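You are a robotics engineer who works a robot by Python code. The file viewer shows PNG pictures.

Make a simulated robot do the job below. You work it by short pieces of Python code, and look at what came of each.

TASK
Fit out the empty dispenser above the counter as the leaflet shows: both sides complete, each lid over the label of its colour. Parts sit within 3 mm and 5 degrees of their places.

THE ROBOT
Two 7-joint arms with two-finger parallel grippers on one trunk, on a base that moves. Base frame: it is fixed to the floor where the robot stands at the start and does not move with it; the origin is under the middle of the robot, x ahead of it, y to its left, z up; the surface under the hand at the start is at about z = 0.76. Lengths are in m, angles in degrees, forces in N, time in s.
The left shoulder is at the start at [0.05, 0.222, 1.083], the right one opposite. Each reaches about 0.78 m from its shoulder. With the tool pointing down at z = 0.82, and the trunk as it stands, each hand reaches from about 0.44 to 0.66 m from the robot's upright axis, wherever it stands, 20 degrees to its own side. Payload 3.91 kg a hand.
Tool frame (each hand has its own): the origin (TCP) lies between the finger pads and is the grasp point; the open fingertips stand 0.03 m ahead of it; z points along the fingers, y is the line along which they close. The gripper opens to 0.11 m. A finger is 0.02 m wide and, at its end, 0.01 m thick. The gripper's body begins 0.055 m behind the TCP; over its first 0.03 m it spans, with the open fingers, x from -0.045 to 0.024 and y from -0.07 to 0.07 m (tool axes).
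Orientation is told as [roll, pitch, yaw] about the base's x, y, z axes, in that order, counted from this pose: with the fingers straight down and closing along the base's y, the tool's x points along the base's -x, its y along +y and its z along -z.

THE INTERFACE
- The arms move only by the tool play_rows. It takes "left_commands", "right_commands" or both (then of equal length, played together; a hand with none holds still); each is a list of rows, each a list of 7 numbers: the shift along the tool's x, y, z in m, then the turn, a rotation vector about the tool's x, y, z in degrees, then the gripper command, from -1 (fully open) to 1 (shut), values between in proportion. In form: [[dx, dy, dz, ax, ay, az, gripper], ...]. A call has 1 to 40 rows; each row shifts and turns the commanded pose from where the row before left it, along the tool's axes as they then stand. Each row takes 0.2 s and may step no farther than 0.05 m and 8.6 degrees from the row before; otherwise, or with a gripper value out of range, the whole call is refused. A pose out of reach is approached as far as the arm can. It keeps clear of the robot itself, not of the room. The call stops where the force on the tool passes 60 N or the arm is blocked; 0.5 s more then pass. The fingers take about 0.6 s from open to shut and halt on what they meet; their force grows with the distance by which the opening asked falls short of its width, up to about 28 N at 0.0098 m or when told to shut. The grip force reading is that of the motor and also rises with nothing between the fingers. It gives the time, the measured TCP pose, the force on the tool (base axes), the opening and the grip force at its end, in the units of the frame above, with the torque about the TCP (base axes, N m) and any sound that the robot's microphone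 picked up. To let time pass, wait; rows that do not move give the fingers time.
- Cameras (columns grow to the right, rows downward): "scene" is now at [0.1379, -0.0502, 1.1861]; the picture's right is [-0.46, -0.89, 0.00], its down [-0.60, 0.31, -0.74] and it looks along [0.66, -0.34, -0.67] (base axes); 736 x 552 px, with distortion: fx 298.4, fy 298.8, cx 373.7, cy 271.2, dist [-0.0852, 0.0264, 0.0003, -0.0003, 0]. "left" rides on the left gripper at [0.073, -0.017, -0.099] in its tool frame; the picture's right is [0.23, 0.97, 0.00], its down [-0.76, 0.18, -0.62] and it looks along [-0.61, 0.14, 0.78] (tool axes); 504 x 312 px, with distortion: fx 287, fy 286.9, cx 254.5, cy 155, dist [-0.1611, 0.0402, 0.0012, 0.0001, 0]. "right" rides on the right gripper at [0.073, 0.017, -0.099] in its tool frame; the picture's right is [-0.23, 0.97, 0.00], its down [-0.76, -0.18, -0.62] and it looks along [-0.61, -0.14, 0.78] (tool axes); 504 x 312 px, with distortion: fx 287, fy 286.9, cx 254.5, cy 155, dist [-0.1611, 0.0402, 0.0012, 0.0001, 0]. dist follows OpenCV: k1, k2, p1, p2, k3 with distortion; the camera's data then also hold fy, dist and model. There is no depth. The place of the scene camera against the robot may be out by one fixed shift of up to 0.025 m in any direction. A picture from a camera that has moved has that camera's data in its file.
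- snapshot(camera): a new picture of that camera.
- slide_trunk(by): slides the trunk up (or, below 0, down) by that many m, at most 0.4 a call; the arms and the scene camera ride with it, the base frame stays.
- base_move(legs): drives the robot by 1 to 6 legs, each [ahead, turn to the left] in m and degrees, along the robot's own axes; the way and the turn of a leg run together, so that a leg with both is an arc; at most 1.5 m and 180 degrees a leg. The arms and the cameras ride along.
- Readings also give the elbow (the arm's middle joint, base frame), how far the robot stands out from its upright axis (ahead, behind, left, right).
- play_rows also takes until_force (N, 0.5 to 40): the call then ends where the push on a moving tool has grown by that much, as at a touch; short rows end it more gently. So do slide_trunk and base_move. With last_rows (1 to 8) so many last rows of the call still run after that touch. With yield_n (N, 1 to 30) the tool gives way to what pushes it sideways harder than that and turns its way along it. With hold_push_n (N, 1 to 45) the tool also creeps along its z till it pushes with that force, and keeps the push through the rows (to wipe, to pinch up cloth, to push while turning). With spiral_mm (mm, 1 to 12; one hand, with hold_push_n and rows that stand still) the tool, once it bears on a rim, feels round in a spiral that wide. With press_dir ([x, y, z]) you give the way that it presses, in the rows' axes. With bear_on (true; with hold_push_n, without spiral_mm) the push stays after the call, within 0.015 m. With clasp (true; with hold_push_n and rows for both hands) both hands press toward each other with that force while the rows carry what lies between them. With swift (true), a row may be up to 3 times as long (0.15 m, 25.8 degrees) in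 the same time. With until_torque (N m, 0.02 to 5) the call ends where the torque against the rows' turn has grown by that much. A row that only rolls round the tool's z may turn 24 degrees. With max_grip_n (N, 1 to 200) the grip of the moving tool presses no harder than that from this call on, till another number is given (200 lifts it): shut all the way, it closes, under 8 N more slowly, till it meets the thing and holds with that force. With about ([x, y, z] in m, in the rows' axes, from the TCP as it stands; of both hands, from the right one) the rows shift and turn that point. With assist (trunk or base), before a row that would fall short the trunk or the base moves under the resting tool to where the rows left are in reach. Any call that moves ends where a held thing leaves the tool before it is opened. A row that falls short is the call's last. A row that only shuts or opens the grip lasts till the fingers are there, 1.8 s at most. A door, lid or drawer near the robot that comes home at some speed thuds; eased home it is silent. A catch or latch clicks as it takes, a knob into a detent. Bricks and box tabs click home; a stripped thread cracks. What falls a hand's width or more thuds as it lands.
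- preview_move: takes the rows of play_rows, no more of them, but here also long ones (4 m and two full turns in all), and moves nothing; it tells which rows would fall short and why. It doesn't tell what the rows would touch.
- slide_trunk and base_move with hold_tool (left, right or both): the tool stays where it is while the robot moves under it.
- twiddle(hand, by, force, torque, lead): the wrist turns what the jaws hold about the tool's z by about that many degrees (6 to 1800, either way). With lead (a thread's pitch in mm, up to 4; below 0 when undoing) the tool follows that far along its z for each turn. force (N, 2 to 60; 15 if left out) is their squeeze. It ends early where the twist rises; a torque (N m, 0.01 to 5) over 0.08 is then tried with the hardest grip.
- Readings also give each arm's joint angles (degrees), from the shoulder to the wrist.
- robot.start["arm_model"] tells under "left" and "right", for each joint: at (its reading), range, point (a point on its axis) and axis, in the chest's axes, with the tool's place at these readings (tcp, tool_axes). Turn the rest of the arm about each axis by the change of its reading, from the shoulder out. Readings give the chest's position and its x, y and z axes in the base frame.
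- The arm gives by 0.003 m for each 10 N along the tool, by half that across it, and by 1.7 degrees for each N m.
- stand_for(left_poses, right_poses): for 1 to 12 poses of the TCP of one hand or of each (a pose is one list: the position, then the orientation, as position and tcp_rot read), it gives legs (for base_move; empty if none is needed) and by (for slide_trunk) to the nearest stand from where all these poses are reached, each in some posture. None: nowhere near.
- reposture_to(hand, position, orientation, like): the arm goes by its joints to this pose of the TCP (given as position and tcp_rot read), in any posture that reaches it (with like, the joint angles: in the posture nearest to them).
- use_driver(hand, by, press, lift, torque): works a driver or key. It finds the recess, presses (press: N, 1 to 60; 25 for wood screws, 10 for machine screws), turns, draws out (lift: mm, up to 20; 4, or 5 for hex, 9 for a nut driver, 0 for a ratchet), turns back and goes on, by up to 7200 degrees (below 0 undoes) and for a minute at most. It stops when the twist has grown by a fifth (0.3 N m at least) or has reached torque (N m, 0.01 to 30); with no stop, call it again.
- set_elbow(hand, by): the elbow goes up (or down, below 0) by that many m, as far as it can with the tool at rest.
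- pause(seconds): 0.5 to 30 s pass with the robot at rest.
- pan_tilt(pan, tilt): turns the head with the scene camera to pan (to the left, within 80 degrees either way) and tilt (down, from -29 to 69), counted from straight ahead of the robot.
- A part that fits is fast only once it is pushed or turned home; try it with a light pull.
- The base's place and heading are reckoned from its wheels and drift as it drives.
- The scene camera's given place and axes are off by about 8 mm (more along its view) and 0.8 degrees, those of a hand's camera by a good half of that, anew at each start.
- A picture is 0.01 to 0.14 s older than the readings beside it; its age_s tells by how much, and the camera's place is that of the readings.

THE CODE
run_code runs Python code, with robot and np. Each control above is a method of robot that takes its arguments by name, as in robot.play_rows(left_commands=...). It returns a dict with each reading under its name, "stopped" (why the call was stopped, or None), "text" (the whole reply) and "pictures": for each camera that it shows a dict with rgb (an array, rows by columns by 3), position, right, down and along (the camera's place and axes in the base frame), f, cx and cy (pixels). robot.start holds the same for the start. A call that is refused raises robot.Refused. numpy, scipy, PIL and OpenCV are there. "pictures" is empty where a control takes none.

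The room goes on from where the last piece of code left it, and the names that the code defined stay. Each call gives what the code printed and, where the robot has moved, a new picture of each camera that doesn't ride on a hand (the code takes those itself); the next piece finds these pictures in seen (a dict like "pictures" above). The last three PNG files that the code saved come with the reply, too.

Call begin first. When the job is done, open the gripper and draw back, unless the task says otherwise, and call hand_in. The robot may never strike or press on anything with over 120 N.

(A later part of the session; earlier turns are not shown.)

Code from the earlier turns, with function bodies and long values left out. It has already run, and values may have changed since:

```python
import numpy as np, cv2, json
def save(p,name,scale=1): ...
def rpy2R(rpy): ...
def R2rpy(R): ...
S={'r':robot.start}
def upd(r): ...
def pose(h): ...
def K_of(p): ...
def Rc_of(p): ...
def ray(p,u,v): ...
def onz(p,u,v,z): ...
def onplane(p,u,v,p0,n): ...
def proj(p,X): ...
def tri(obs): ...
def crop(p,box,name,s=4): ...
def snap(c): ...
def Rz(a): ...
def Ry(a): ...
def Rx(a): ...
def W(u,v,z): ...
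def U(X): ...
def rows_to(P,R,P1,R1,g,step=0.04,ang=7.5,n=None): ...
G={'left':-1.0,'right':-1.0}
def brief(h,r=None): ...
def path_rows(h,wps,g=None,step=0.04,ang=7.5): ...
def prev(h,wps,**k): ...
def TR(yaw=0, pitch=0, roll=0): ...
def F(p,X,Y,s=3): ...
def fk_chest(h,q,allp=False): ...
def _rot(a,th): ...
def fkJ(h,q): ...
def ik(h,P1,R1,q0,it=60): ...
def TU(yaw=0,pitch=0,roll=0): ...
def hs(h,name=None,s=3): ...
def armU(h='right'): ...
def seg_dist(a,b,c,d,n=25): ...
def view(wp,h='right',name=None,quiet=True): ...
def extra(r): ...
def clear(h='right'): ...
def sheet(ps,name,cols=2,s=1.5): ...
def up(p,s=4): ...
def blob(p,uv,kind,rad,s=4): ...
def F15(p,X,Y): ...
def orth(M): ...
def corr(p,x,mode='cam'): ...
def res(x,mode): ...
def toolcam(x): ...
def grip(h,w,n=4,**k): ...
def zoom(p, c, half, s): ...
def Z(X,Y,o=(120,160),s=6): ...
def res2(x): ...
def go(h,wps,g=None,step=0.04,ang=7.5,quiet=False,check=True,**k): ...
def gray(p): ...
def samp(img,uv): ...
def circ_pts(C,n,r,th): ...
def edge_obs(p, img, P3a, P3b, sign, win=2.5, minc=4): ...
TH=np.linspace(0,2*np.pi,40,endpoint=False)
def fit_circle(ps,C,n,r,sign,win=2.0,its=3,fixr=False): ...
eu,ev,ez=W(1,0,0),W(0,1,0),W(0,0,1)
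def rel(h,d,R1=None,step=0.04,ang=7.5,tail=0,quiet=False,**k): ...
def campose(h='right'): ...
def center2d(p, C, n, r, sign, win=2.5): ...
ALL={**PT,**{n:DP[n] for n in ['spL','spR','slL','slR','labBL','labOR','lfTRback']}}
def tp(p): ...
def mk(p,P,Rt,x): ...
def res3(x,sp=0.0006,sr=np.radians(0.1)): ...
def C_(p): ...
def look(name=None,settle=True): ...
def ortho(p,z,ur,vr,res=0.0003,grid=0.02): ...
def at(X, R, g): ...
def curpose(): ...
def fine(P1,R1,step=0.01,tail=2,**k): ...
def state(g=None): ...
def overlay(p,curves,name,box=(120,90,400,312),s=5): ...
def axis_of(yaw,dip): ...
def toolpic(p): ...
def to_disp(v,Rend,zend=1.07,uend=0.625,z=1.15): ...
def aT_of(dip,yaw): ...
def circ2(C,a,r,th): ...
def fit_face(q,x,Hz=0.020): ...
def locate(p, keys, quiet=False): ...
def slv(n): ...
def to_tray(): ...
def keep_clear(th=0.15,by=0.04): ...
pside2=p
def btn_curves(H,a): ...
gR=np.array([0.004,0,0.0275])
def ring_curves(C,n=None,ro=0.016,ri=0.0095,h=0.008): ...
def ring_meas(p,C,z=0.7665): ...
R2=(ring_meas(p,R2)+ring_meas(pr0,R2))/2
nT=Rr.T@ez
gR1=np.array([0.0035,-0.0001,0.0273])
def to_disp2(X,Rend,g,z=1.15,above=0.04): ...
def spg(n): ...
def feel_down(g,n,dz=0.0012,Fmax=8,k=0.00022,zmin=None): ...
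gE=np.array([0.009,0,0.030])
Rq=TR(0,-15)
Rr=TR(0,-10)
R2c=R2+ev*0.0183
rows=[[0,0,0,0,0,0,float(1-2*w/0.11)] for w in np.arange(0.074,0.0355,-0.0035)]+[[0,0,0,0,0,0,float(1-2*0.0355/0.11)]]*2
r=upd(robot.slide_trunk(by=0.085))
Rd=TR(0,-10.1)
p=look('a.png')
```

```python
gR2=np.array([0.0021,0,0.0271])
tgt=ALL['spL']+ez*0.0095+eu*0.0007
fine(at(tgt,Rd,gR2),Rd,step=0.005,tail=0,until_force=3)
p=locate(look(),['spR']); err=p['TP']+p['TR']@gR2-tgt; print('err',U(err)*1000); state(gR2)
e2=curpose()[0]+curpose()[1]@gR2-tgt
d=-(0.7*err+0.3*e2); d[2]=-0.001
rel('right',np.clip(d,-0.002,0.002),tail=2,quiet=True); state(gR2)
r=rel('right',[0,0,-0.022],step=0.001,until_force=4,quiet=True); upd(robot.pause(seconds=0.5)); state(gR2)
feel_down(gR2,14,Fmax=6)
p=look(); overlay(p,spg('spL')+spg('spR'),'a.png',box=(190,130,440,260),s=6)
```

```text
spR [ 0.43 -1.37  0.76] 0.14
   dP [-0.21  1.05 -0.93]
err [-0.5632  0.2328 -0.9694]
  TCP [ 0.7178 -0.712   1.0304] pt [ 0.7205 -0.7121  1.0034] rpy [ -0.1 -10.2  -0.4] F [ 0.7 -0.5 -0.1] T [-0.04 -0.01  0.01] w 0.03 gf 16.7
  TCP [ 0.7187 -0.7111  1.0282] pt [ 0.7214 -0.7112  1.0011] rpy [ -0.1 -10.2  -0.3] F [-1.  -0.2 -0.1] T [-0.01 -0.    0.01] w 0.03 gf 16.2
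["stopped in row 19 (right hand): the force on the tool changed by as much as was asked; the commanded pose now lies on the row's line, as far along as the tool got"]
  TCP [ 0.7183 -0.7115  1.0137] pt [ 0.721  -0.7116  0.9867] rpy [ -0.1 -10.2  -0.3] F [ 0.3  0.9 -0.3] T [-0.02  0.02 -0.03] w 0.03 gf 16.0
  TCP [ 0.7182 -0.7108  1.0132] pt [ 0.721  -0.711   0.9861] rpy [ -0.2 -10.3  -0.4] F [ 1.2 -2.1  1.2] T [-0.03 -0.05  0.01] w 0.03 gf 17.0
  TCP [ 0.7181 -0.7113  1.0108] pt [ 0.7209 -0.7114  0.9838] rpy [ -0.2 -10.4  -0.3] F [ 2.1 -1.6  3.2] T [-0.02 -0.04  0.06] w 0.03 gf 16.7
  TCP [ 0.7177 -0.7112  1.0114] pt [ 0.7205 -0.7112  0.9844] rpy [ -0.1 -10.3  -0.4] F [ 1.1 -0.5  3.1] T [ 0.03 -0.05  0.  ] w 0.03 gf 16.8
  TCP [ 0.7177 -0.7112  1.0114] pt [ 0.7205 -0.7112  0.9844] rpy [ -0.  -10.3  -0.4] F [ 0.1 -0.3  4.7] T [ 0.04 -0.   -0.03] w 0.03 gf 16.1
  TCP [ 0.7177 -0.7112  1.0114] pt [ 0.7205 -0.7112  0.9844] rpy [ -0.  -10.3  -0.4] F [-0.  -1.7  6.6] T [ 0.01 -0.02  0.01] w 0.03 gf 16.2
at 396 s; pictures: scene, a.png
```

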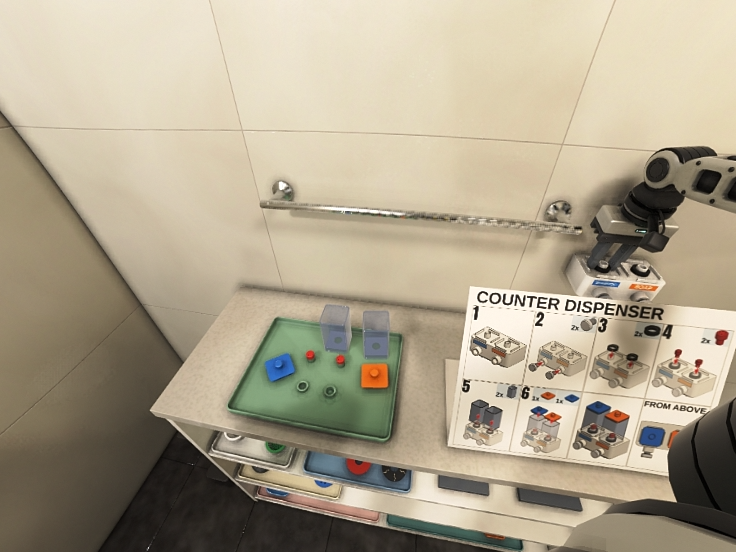

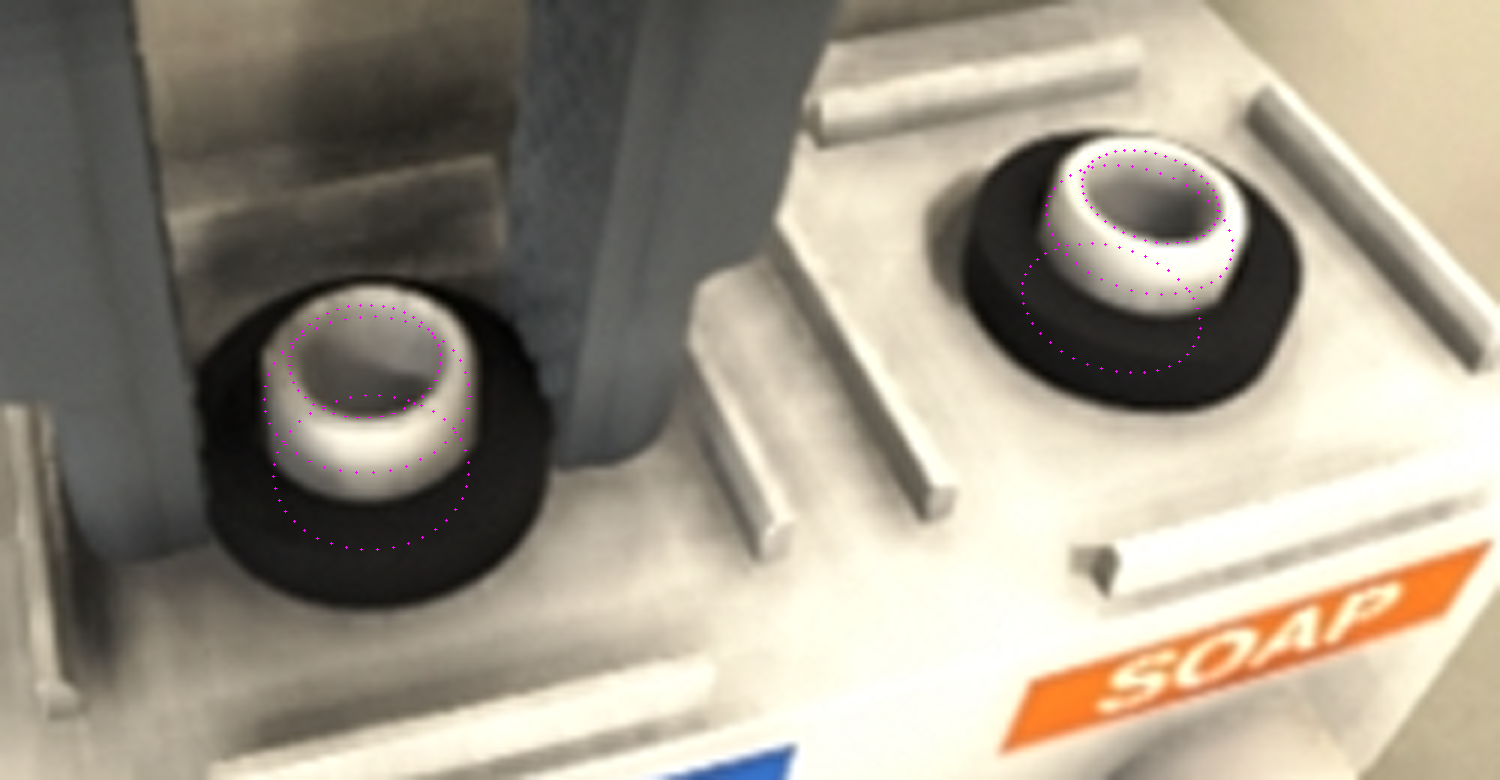

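```python
rel('right',[0,0,0.002],tail=2,quiet=True); state(gR2)
grip('right',0.0355,n=4)
rel('right',[0,0,0.02],step=0.004,quiet=True)
Cr=W(0.7205,-0.7113,0.988)
fine(at(Cr+ez*0.014,Rq,gE),Rq,step=0.004)
grip('right',0.021,n=4)
fine(at(Cr+ez*0.004,Rq,gE),Rq,step=0.002,tail=0,until_force=3); state(gE)
r=rel('right',[0,0,-0.012],step=0.001,until_force=12,quiet=True); state(gE)
rel('right',W(-0.003,0,0.03),step=0.008,quiet=True)
go('right',[(W(0.67,-0.745,1.07),TR(0,-15))],quiet=True)
p=look('a.png')
to_tray()
def valve_curves(C,n=None):
    n=ez if n is None else n
    return [circ_pts(C+n*0.006,n,0.007,TH),circ_pts(C+n*0.0045,n,0.0085,TH),circ_pts(C-n*0.006,n,0.0085,TH)]
V1=ALL['v1'].copy(); V2=ALL['v2'].copy()
overlay(pside2,valve_curves(V1)+valve_curves(V2),'b.png',box=(295,215,425,285),s=10)
```

```text
TCP [ 0.7177 -0.7112  1.0114] pt [ 0.7205 -0.7112  0.9844] rpy [ -0.  -10.3  -0.4] F [ 1.3 -0.8  5.1] T [0.02 0.   0.03] w 0.03 gf 16.4
  TCP [ 0.7213 -0.7111  1.0223] pt [ 0.7204 -0.7112  0.991 ] rpy [ -0.2 -15.2   0.1] F [ 0.7 -1.5  0.7] T [-0.01  0.02  0.  ] w 0.0207 gf 0.0
["stopped in row 12 (right hand): the force on the tool changed by as much as was asked; the commanded pose now lies on the row's line, as far along as the tool got"]
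  TCP [ 0.7208 -0.7105  1.0188] pt [ 0.7201 -0.7106  0.9875] rpy [ -0.1 -15.4   0.1] F [-0.9  0.3  3.5] T [-0.02  0.01  0.  ] w 0.0207 gf 0.1
right t 412.5 U [ 0.5617 -0.2794  1.126 ] rpy [0.0, -9.9, -12.8] F [1.0, 0.8, 0.3] T [-0.01, -0.01, -0.03] w 0.0207 gf 0.1 stop None
  q [82.5, 58.9, -66.6, 109.6, 81.7, -107.7, 91.9] elbow [ 0.532 -0.555  1.226] {'top': 0.206, 'side': 0.235, 'rail': 0.222}
  q [107.8, 60.8, -97.3, 109.6, 91.0, -95.1, 92.5] elbow [ 0.525 -0.568  1.284] {'top': 0.265, 'side': 0.277, 'rail': 0.271}
at 414 s; pictures: scene, a.png, b.png
```

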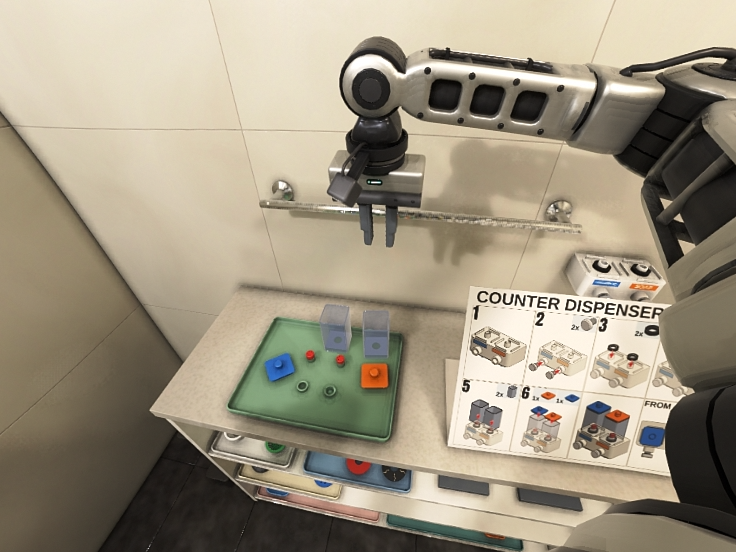

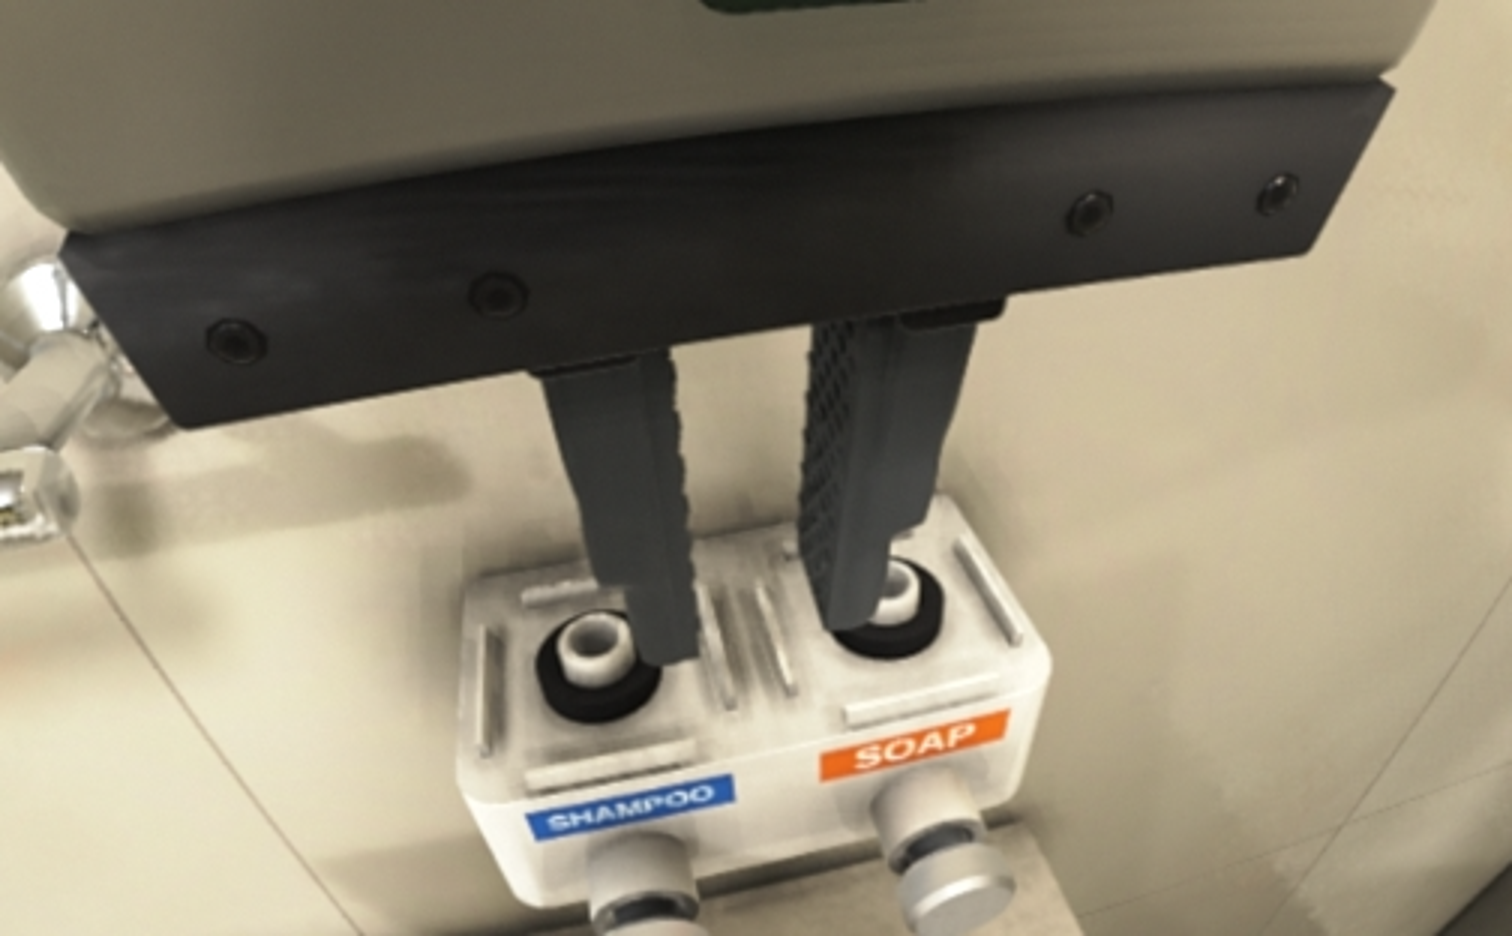

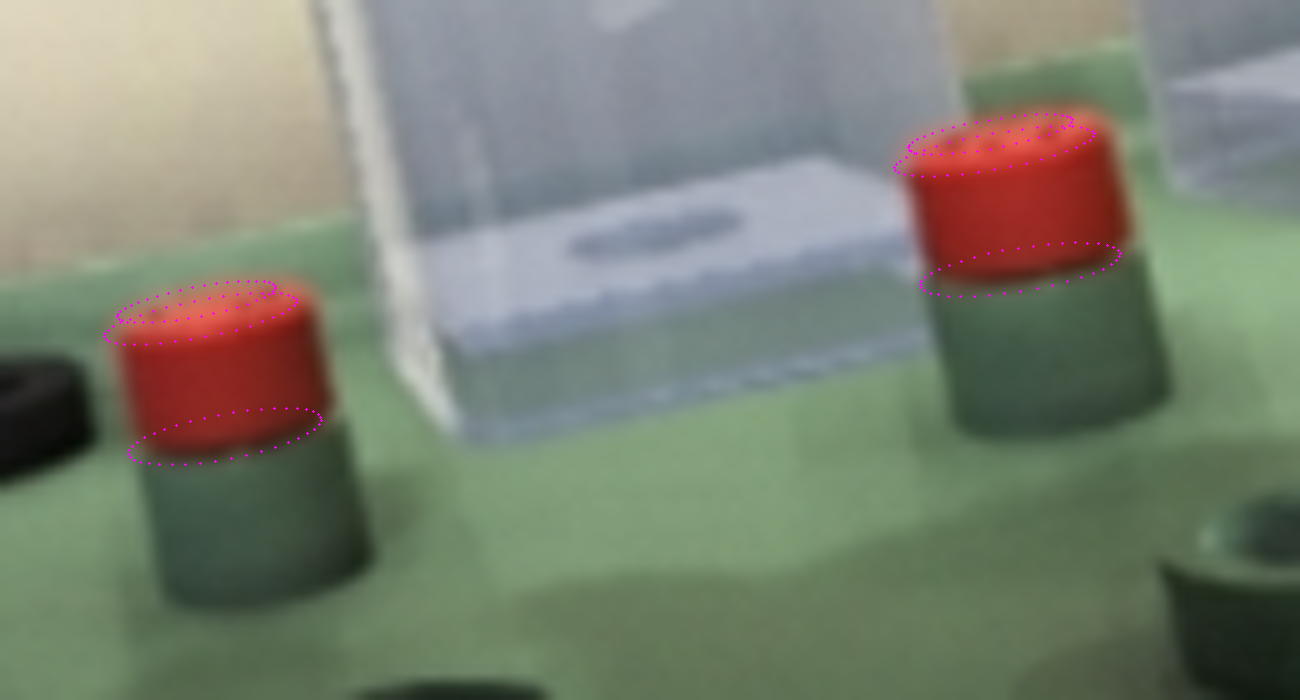

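```python
def valve_curves(C,n=None):
    n=ez if n is None else n
    return [circ_pts(C+n*0.006,n,0.0075,TH),circ_pts(C+n*0.0045,n,0.009,TH),circ_pts(C-n*0.006,n,0.009,TH)]
V1[2]=0.783; V2[2]=0.783
gV=np.array([0.001,0,0.026]); Rv=TR(0,-20)
grip('right',0.032)
go('right',[(W(0.52,-0.16,1.0),Rv),(W(0.53,-0.13,0.90),Rv)]); keep_clear(0.17)
go('right',[(at(V1+ez*0.022-eu*0.003,Rv,gV),Rv)],step=0.012); clear(); state(gV)
p=look()
def valve_meas(p,C):
    d=np.dot(C-p['position'],p['along']); b=blob(p,proj(p,C)[0],'red',int(0.017*287/d)+2)
    return onz(p,*b[1],0.783)
print(U(valve_meas(p,V1)),U(V1))
overlay(p,valve_curves(V1),'a.png',box=(170,130,340,280),s=7)
```

```text
right t 416.7 U [ 0.5282 -0.1292  0.8958] rpy [0.0, -19.8, -12.1] F [0.8, 0.8, 0.3] T [0.02, 0.0, 0.0] w 0.0319 gf 0.1 stop None
  q [82.0, 25.9, -109.8, 84.1, 64.7, -72.5, 111.7] elbow [ 0.512 -0.389  1.192] {'top': 0.182, 'side': 0.182, 'rail': 0.211}
right t 418.2 U [ 0.5487 -0.1243  0.831 ] rpy [0.0, -19.8, -12.2] F [0.4, 0.6, -1.2] T [-0.02, -0.01, -0.01] w 0.0319 gf 0.3 stop None
  q [73.9, 21.9, -110.1, 70.7, 61.6, -65.0, 107.3] elbow [ 0.497 -0.376  1.152] {'top': 0.158, 'side': 0.158, 'rail': 0.199}
  TCP [ 0.5485 -0.1247  0.8306] pt [ 0.5564 -0.1247  0.8058] rpy [  0.  -19.8   0.2] F [ 0.3  0.7 -1.2] T [-0.02 -0.01 -0.01] w 0.0319 gf 0.3
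[ 0.559  -0.1248  0.783 ] [ 0.5584 -0.1247  0.783 ]
at 419 s; pictures: scene, a.png
```

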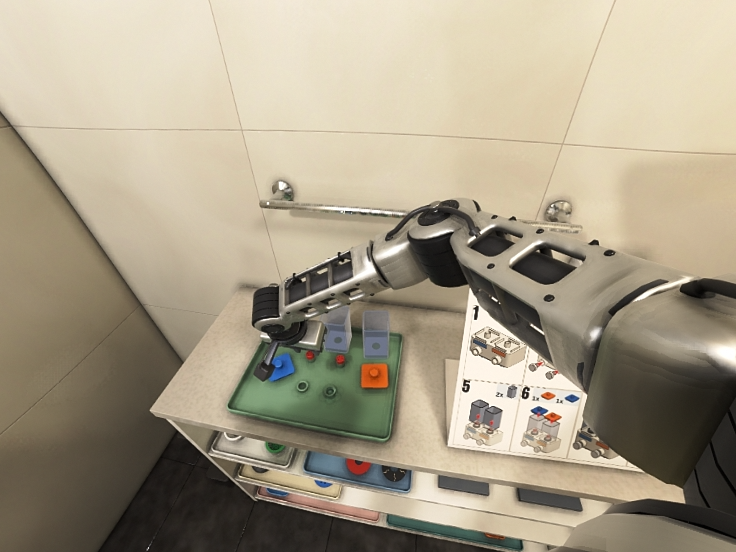

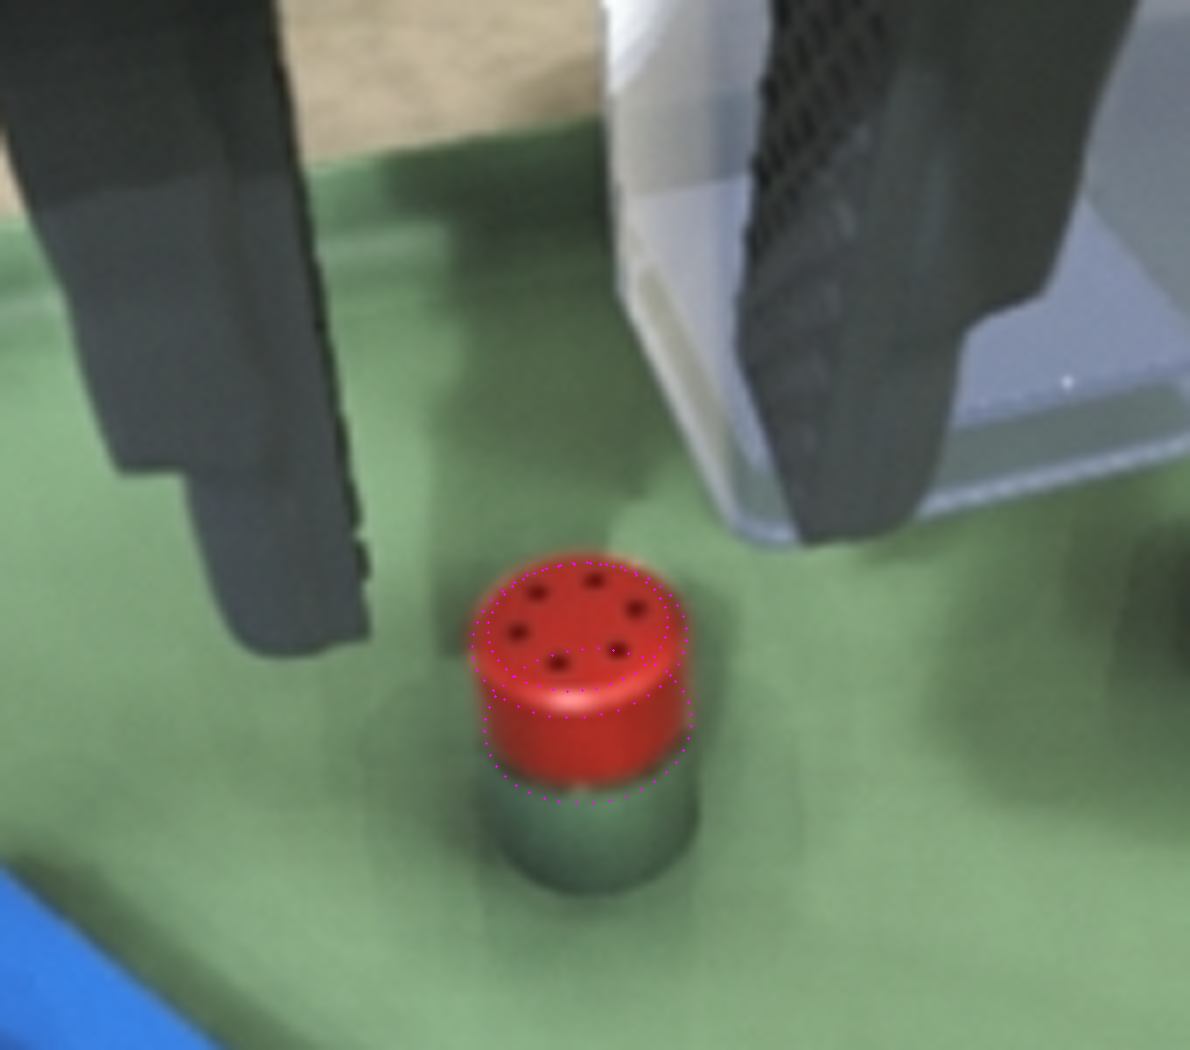

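```python
V1=W(0.559,-0.1248,0.7835)
fine(at(V1+ez*0.008,Rv,gV),Rv,step=0.005); 
fine(at(V1,Rv,gV),Rv,step=0.003); state(gV)
grip('right',0.0,n=1,max_grip_n=22); upd(robot.pause(seconds=0.5)); state(gV)
pg=look()
r=rel('right',[0,0,0.018],step=0.002,quiet=True,until_force=4); state(gV)
rel('right',W(-0.005,0,0.02),step=0.008,quiet=True); state(gV)
p=look(); nV=Rv.T@ez
def vstem(C,n): return valve_curves(C,n)+[circ_pts(C-n*0.019,n,0.0055,TH)]
overlay(toolpic(p),vstem(gV,nV),'a.png',box=(200,160,310,260),s=10)
overlay(toolpic(pg),vstem(gV,nV),'b.png',box=(200,160,310,260),s=10)
```

```text
TCP [ 0.5518 -0.1261  0.8075] pt [ 0.5597 -0.1264  0.7827] rpy [ -0.5 -19.8  -0.1] F [ 0.1 -0.1  0.3] T [ 0.   -0.01  0.01] w 0.0319 gf 0.1
  TCP [ 0.5512 -0.1255  0.8078] pt [ 0.559  -0.1257  0.783 ] rpy [ -0.4 -19.8  -0.1] F [-0.2  0.3  0.7] T [-0.03 -0.01  0.01] w 0.0168 gf 19.7
  TCP [ 0.5517 -0.1249  0.8268] pt [ 0.5596 -0.1251  0.802 ] rpy [ -0.4 -19.8  -0.1] F [ 0.3 -0.   0.9] T [-0.01 -0.01  0.  ] w 0.0168 gf 20.1
  TCP [ 0.5459 -0.126   0.8471] pt [ 0.5538 -0.1262  0.8223] rpy [ -0.4 -19.8  -0.1] F [0.7 0.5 0.4] T [ 0.03 -0.03 -0.01] w 0.0168 gf 19.9
at 427 s; pictures: scene, a.png, b.png
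```

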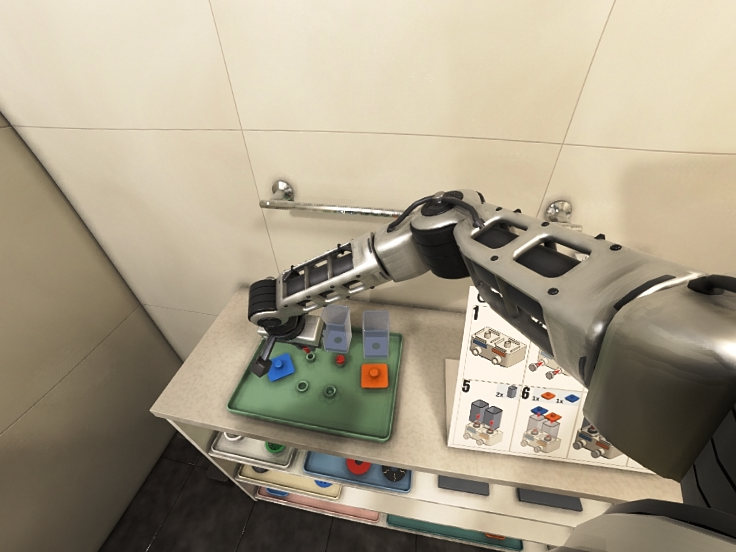

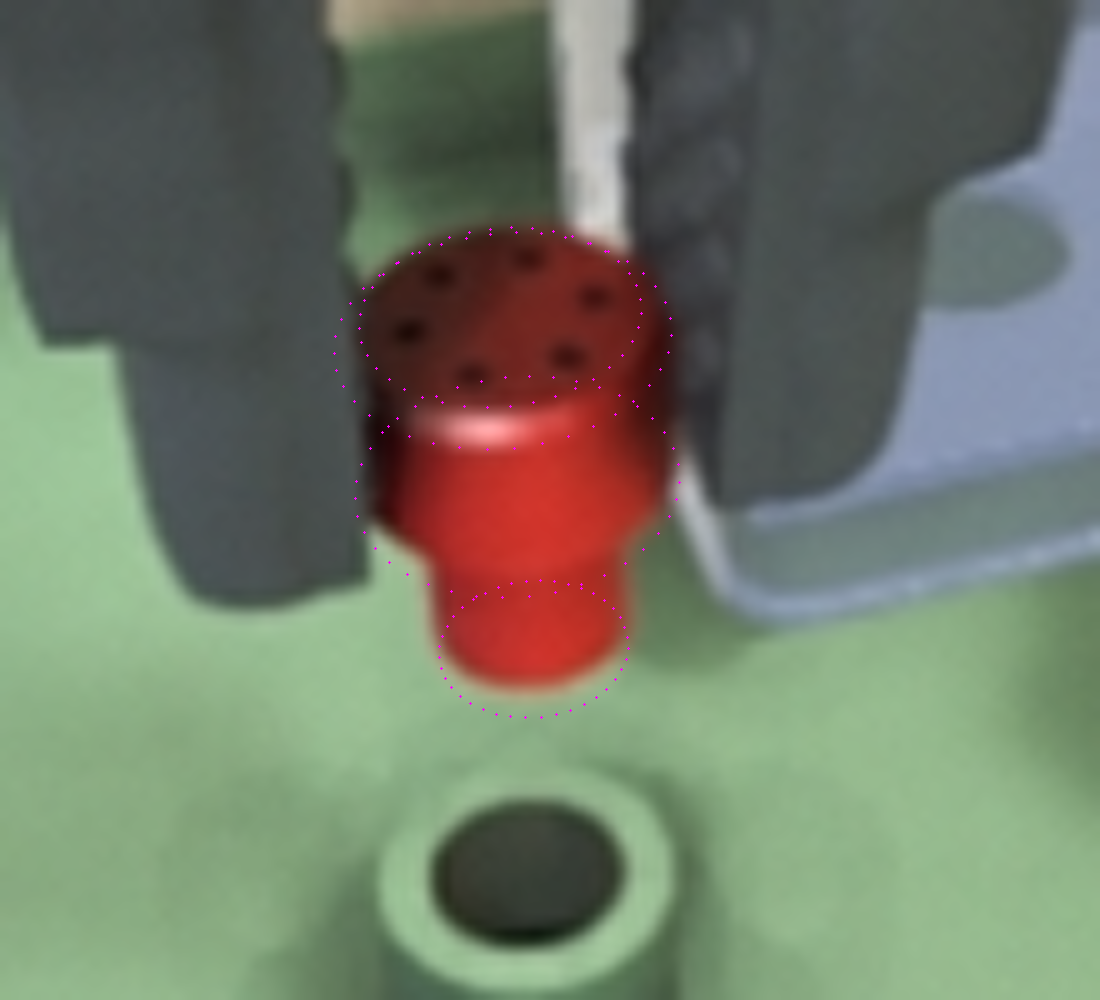

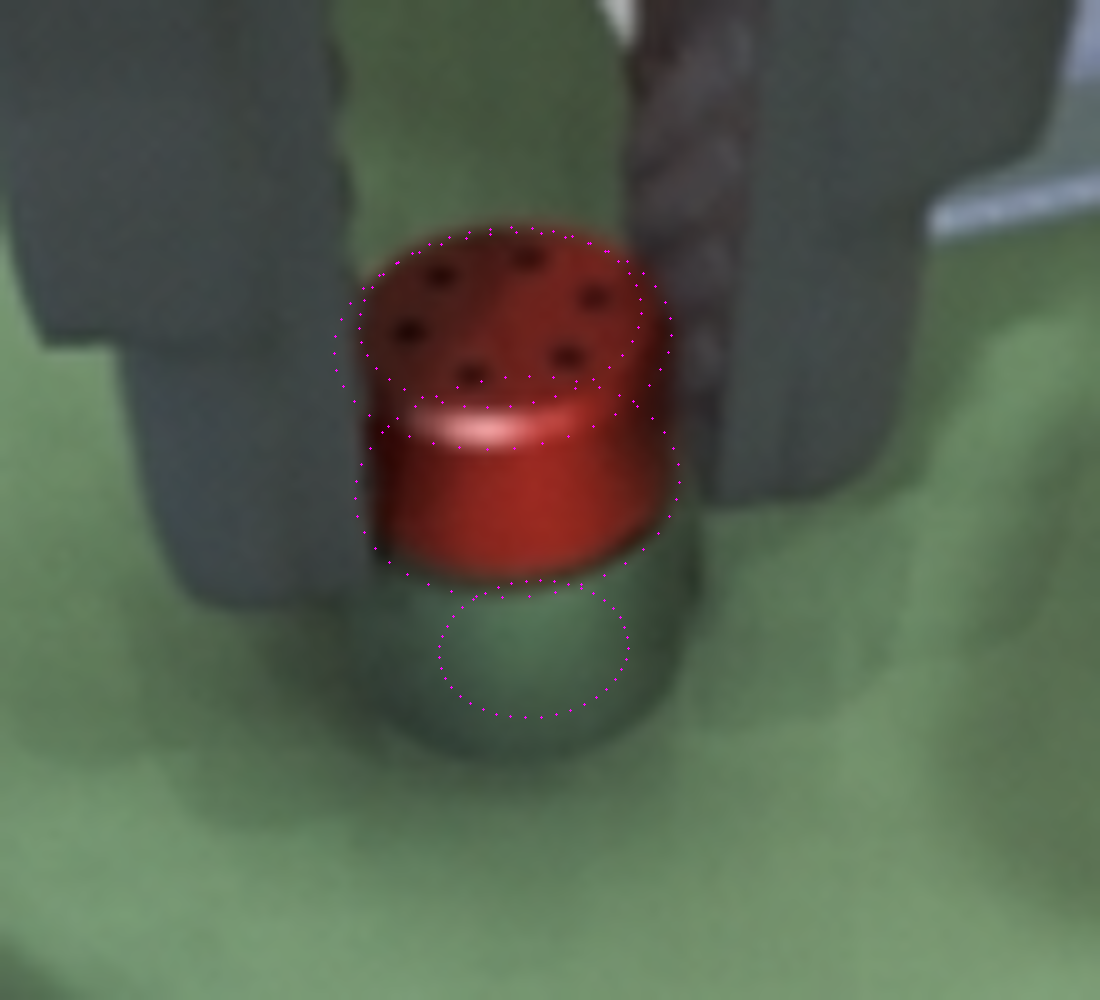

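```python
gVt=gV-nV*0.018
def to_disp3(X,Rend,g,z=1.15,above=0.04):
    P,R=pose('right'); u=U(P)
    go('right',[(W(u[0]-0.01,u[1],0.96),R),(W(0.57,-0.22,1.09),R),(W(0.61,-0.36,z),R)],quiet=True); clear()
    Pe=at(X+ez*above,Rend,g); u=U(Pe)
    go('right',[(W(0.62,-0.52,z),Rend),(W(0.63,min(u[1],-0.73),z),Rend),(W(0.67,u[1],max(u[2]+0.02,1.08)),Rend),(Pe,Rend)],quiet=True); clear()
Rd=TR(0,-19.8,-0.3)
to_disp3(ALL['spR'],Rd,gVt,above=0.03)
tgt=ALL['spR']+ez*0.006+eu*0.0005
fine(at(tgt,Rd,gVt),Rd,step=0.005,tail=0,until_force=3)
p=locate(look(),['spL']); err=p['TP']+p['TR']@gVt-tgt; print('err',U(err)*1000); state(gVt)
overlay(p,spg('spL')[:1]+spg('spR')[:1]+[circ_pts(p['TP']+p['TR']@gVt-ez*z_,ez,0.0002,TH[:1]) for z_ in np.arange(0,0.006,0.001)],'a.png',box=(70,160,320,290),s=6)
```

```text
q [112.0, 76.1, -97.3, 115.5, 80.9, -98.2, 81.2] elbow [ 0.498 -0.642  1.271] {'top': 0.259, 'side': 0.289, 'rail': 0.279}
  q [113.6, 114.8, -96.0, 71.2, 75.2, -81.6, -0.3] elbow [ 0.363 -0.764  1.191] {'top': 0.202, 'side': 0.391, 'rail': 0.243}
    spL [ 0.04  0.8  -0.15] 0.77
   dP [ 0.19 -0.61 -0.1 ]
err [ 0.2612 -0.1173  0.5579]
  TCP [ 0.7126 -0.7872  1.0436] pt [ 0.7204 -0.7875  1.0008] rpy [ -0.4 -19.8   0.1] F [-0.6  0.2  0.7] T [ 0.01 -0.01  0.  ] w 0.0168 gf 19.6
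at 435 s; pictures: scene, a.png
```

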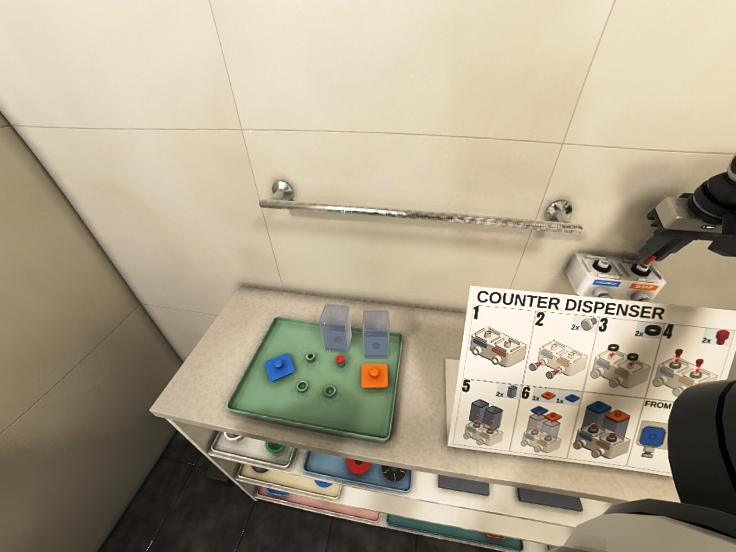

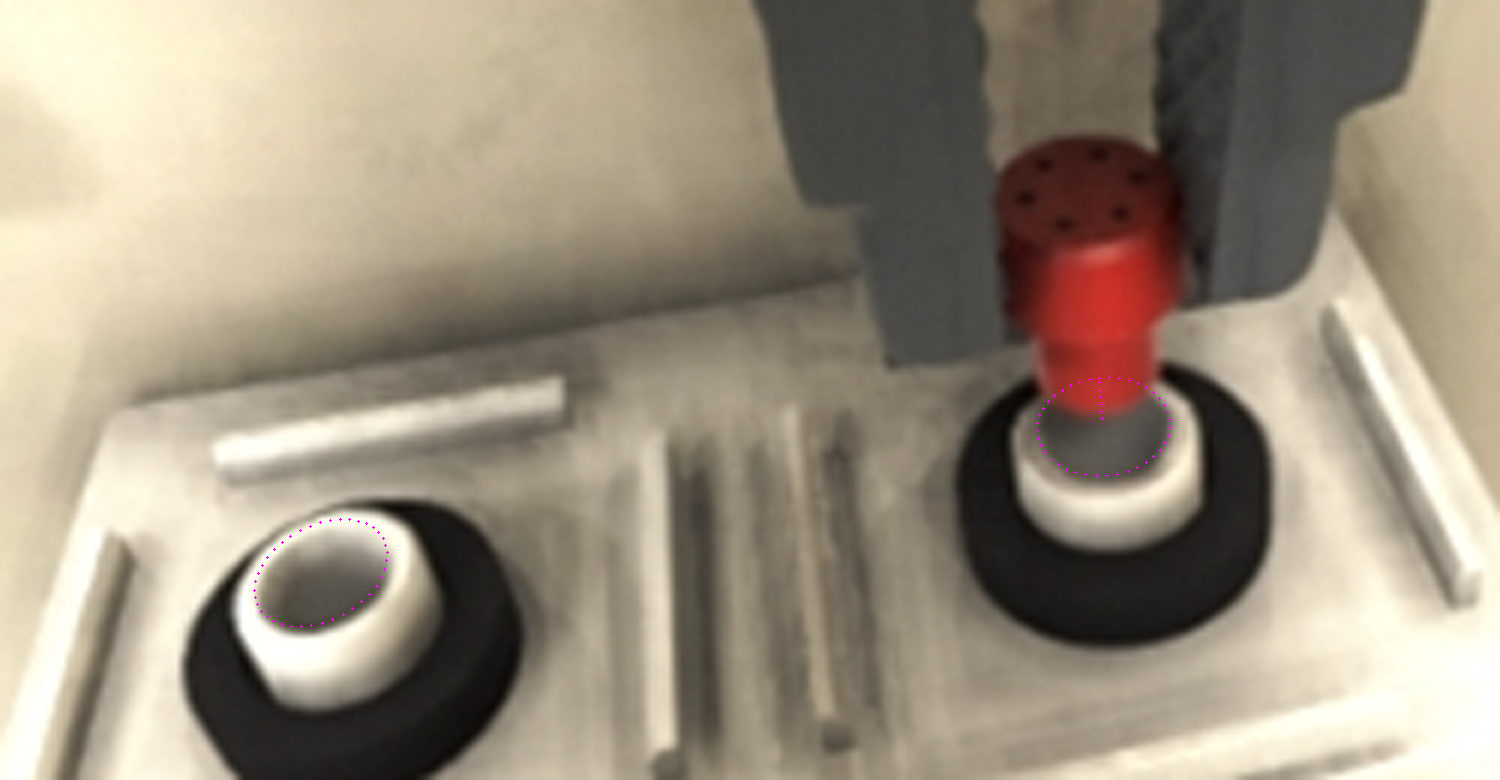

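```python
rel('right',W(-0.0002,-0.0003,-0.001),tail=2,quiet=True); state(gVt)
r=rel('right',[0,0,-0.020],step=0.001,until_force=4,quiet=True); upd(robot.pause(seconds=0.5)); state(gVt)
feel_down(gVt,14,Fmax=8)
p=look(); overlay(p,[],'a.png',box=(70,140,320,270),s=6)
```

```text
TCP [ 0.7119 -0.7871  1.0431] pt [ 0.7197 -0.7875  1.0003] rpy [ -0.4 -19.8   0. ] F [-0.4 -0.2  0.6] T [-0.02 -0.    0.01] w 0.0168 gf 20.0
["stopped in row 21 (right hand): the force on the tool changed by as much as was asked; the commanded pose now lies on the row's line, as far along as the tool got"]
  TCP [ 0.7126 -0.787   1.0253] pt [ 0.7205 -0.7873  0.9825] rpy [ -0.2 -19.9  -0.4] F [-1.  -0.1  0.8] T [-0.02  0.01  0.02] w 0.0168 gf 20.0
  TCP [ 0.7125 -0.787   1.0253] pt [ 0.7204 -0.7873  0.9825] rpy [ -0.3 -20.   -0.3] F [-0.   0.2  3.1] T [-0.03  0.01  0.03] w 0.0168 gf 19.8
  TCP [ 0.7128 -0.7867  1.0244] pt [ 0.7207 -0.787   0.9816] rpy [ -0.3 -20.   -0.3] F [ 0.7 -0.7  3.9] T [-0.05 -0.05  0.03] w 0.0168 gf 19.5
  TCP [ 0.7117 -0.7872  1.0248] pt [ 0.7198 -0.7875  0.982 ] rpy [ -0.3 -20.2  -0.2] F [-0.3 -2.8  9.2] T [-0.02 -0.01 -0.01] w 0.0168 gf 19.5
  TCP [ 0.7117 -0.7873  1.0248] pt [ 0.7198 -0.7875  0.982 ] rpy [ -0.3 -20.1  -0.3] F [0.  0.9 8.3] T [-0.02 -0.04 -0.05] w 0.0168 gf 19.6
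at 445 s; pictures: scene, a.png
```

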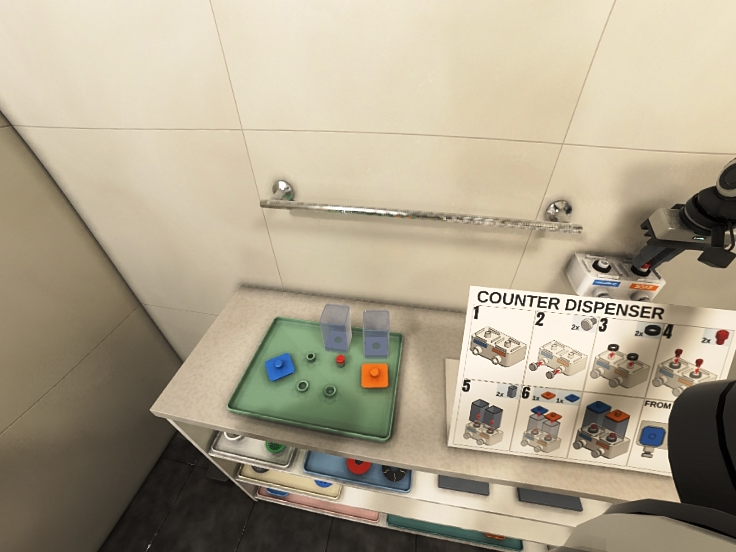

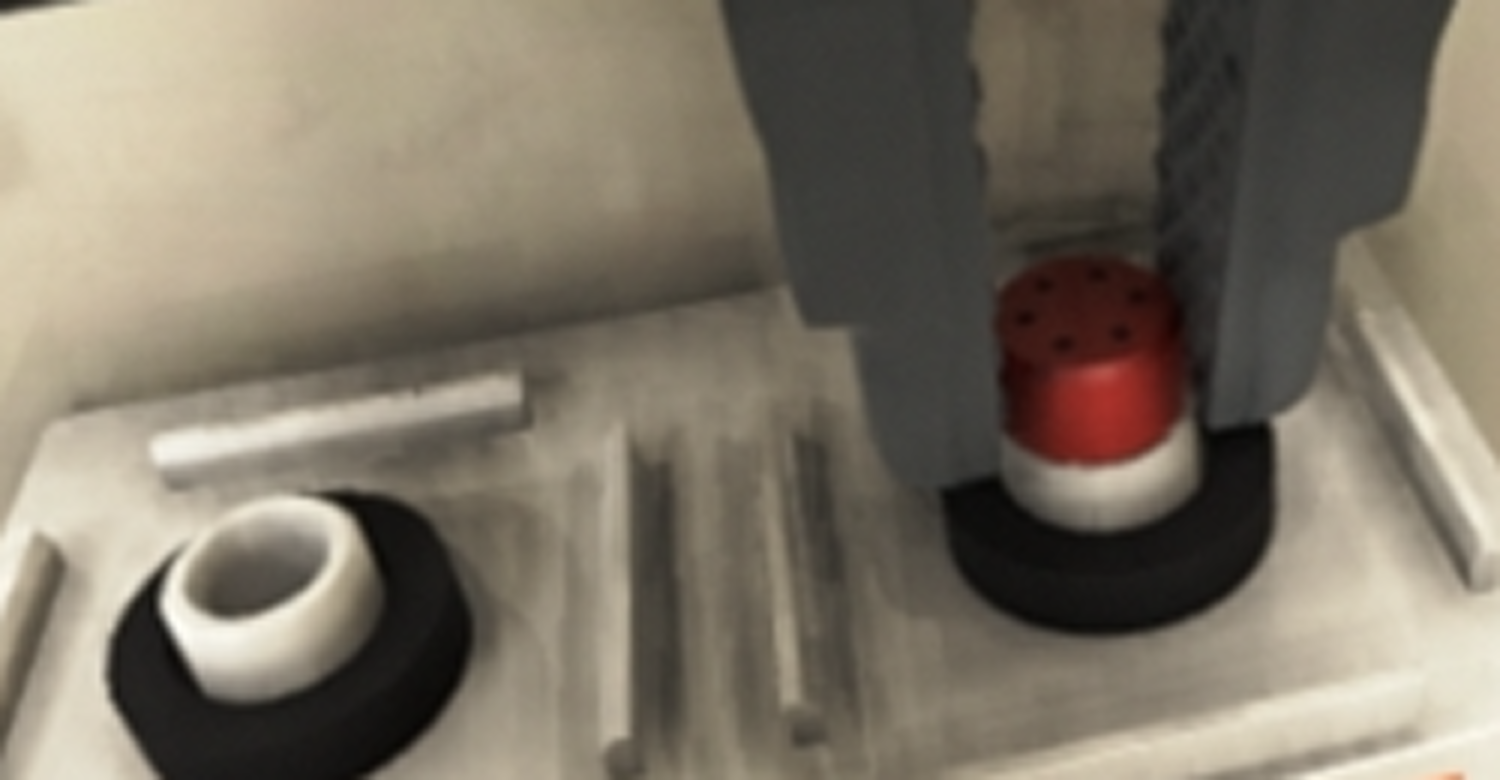

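```python
rel('right',[0,0,0.003],tail=3,quiet=True); state(gVt)
tot=0
for i in range(3):
    r=rel('right',[0,0,0.001],tail=3,quiet=True); state(gVt); tot+=0.001
    if r['right_wrist_force'][2]<-2.5: break
rel('right',[0,0,-tot+0.0005],tail=3,quiet=True); state(gVt)
```

```text
TCP [ 0.7122 -0.7872  1.0244] pt [ 0.7201 -0.7874  0.9816] rpy [ -0.3 -20.   -0.3] F [ 0.3 -0.3  3.3] T [-0.02 -0.01  0.  ] w 0.0168 gf 19.9
  TCP [ 0.7135 -0.7888  1.0246] pt [ 0.7213 -0.789   0.9818] rpy [ -0.2 -19.8  -0.4] F [-0.7  0.4 -0.1] T [0.01 0.01 0.02] w 0.0168 gf 19.7
  TCP [ 0.7128 -0.7883  1.0267] pt [ 0.7207 -0.7885  0.9839] rpy [ -0.2 -19.9  -0.3] F [ 0.1 -0.2  0.6] T [ 0.05 -0.01  0.02] w 0.0168 gf 19.7
  TCP [ 0.7121 -0.7877  1.0263] pt [ 0.72   -0.788   0.9835] rpy [ -0.3 -19.9  -0.3] F [ 0.3 -0.3 -0.3] T [ 0.05 -0.03  0.03] w 0.0168 gf 19.8
  TCP [ 0.7129 -0.789   1.0251] pt [ 0.7207 -0.7892  0.9824] rpy [ -0.2 -19.9  -0.3] F [-0.4  1.2  1.4] T [-0.   -0.04  0.04] w 0.0168 gf 19.1
at 450 s; pictures: scene
```

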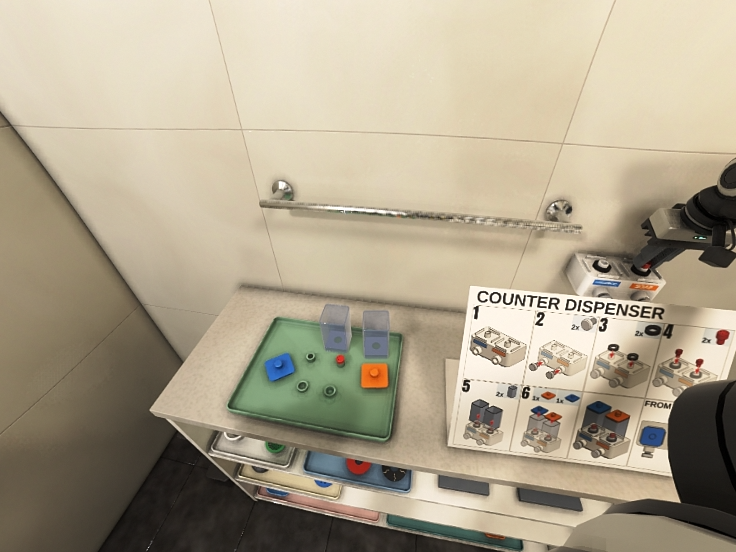

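```python
def press_top(C,F,R=None,w=0.004,lift=0.022):
    R=Rq if R is None else R
    rel('right',[0,0,lift],step=0.004,quiet=True)
    fine(at(C+ez*0.012,R,gE),R,step=0.004)
    p=look()
    grip('right',w,n=4)
    fine(at(C+ez*0.004,R,gE),R,step=0.002,tail=0,until_force=3); state(gE)
    r=rel('right',[0,0,-0.016],step=0.001,until_force=F,quiet=True); state(gE)
    return p
grip('right',0.026,n=4); state(gVt)
p=press_top(W(0.7203,-0.788,1.006),20)
overlay(p,valve_curves(W(0.7203,-0.788,1.000)),'a.png',box=(170,140,340,280),s=7)
p=look(); overlay(p,valve_curves(W(0.7203,-0.788,1.000)),'b.png',box=(170,140,340,280),s=7)
```

```text
TCP [ 0.7126 -0.7892  1.0246] pt [ 0.7205 -0.7894  0.9819] rpy [ -0.2 -19.9  -0.3] F [-0.1 -0.1  0.1] T [-0.    0.02  0.  ] w 0.0258 gf 0.1
  TCP [ 0.7212 -0.7885  1.0405] pt [ 0.7202 -0.7885  1.0092] rpy [  0.  -15.    0.2] F [ 0.3 -0.3  0.4] T [-0.03 -0.01  0.01] w 0.0047 gf 0.0
["stopped in row 17 (right hand): the force on the tool changed by as much as was asked; the commanded pose now lies on the row's line, as far along as the tool got"]
  TCP [ 0.7226 -0.7878  1.0361] pt [ 0.7218 -0.7877  1.0048] rpy [  0.2 -15.2   0.1] F [-0.1  0.4  4.2] T [0.03 0.03 0.01] w 0.0047 gf 0.2
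at 461 s; pictures: scene, a.png, b.png
```

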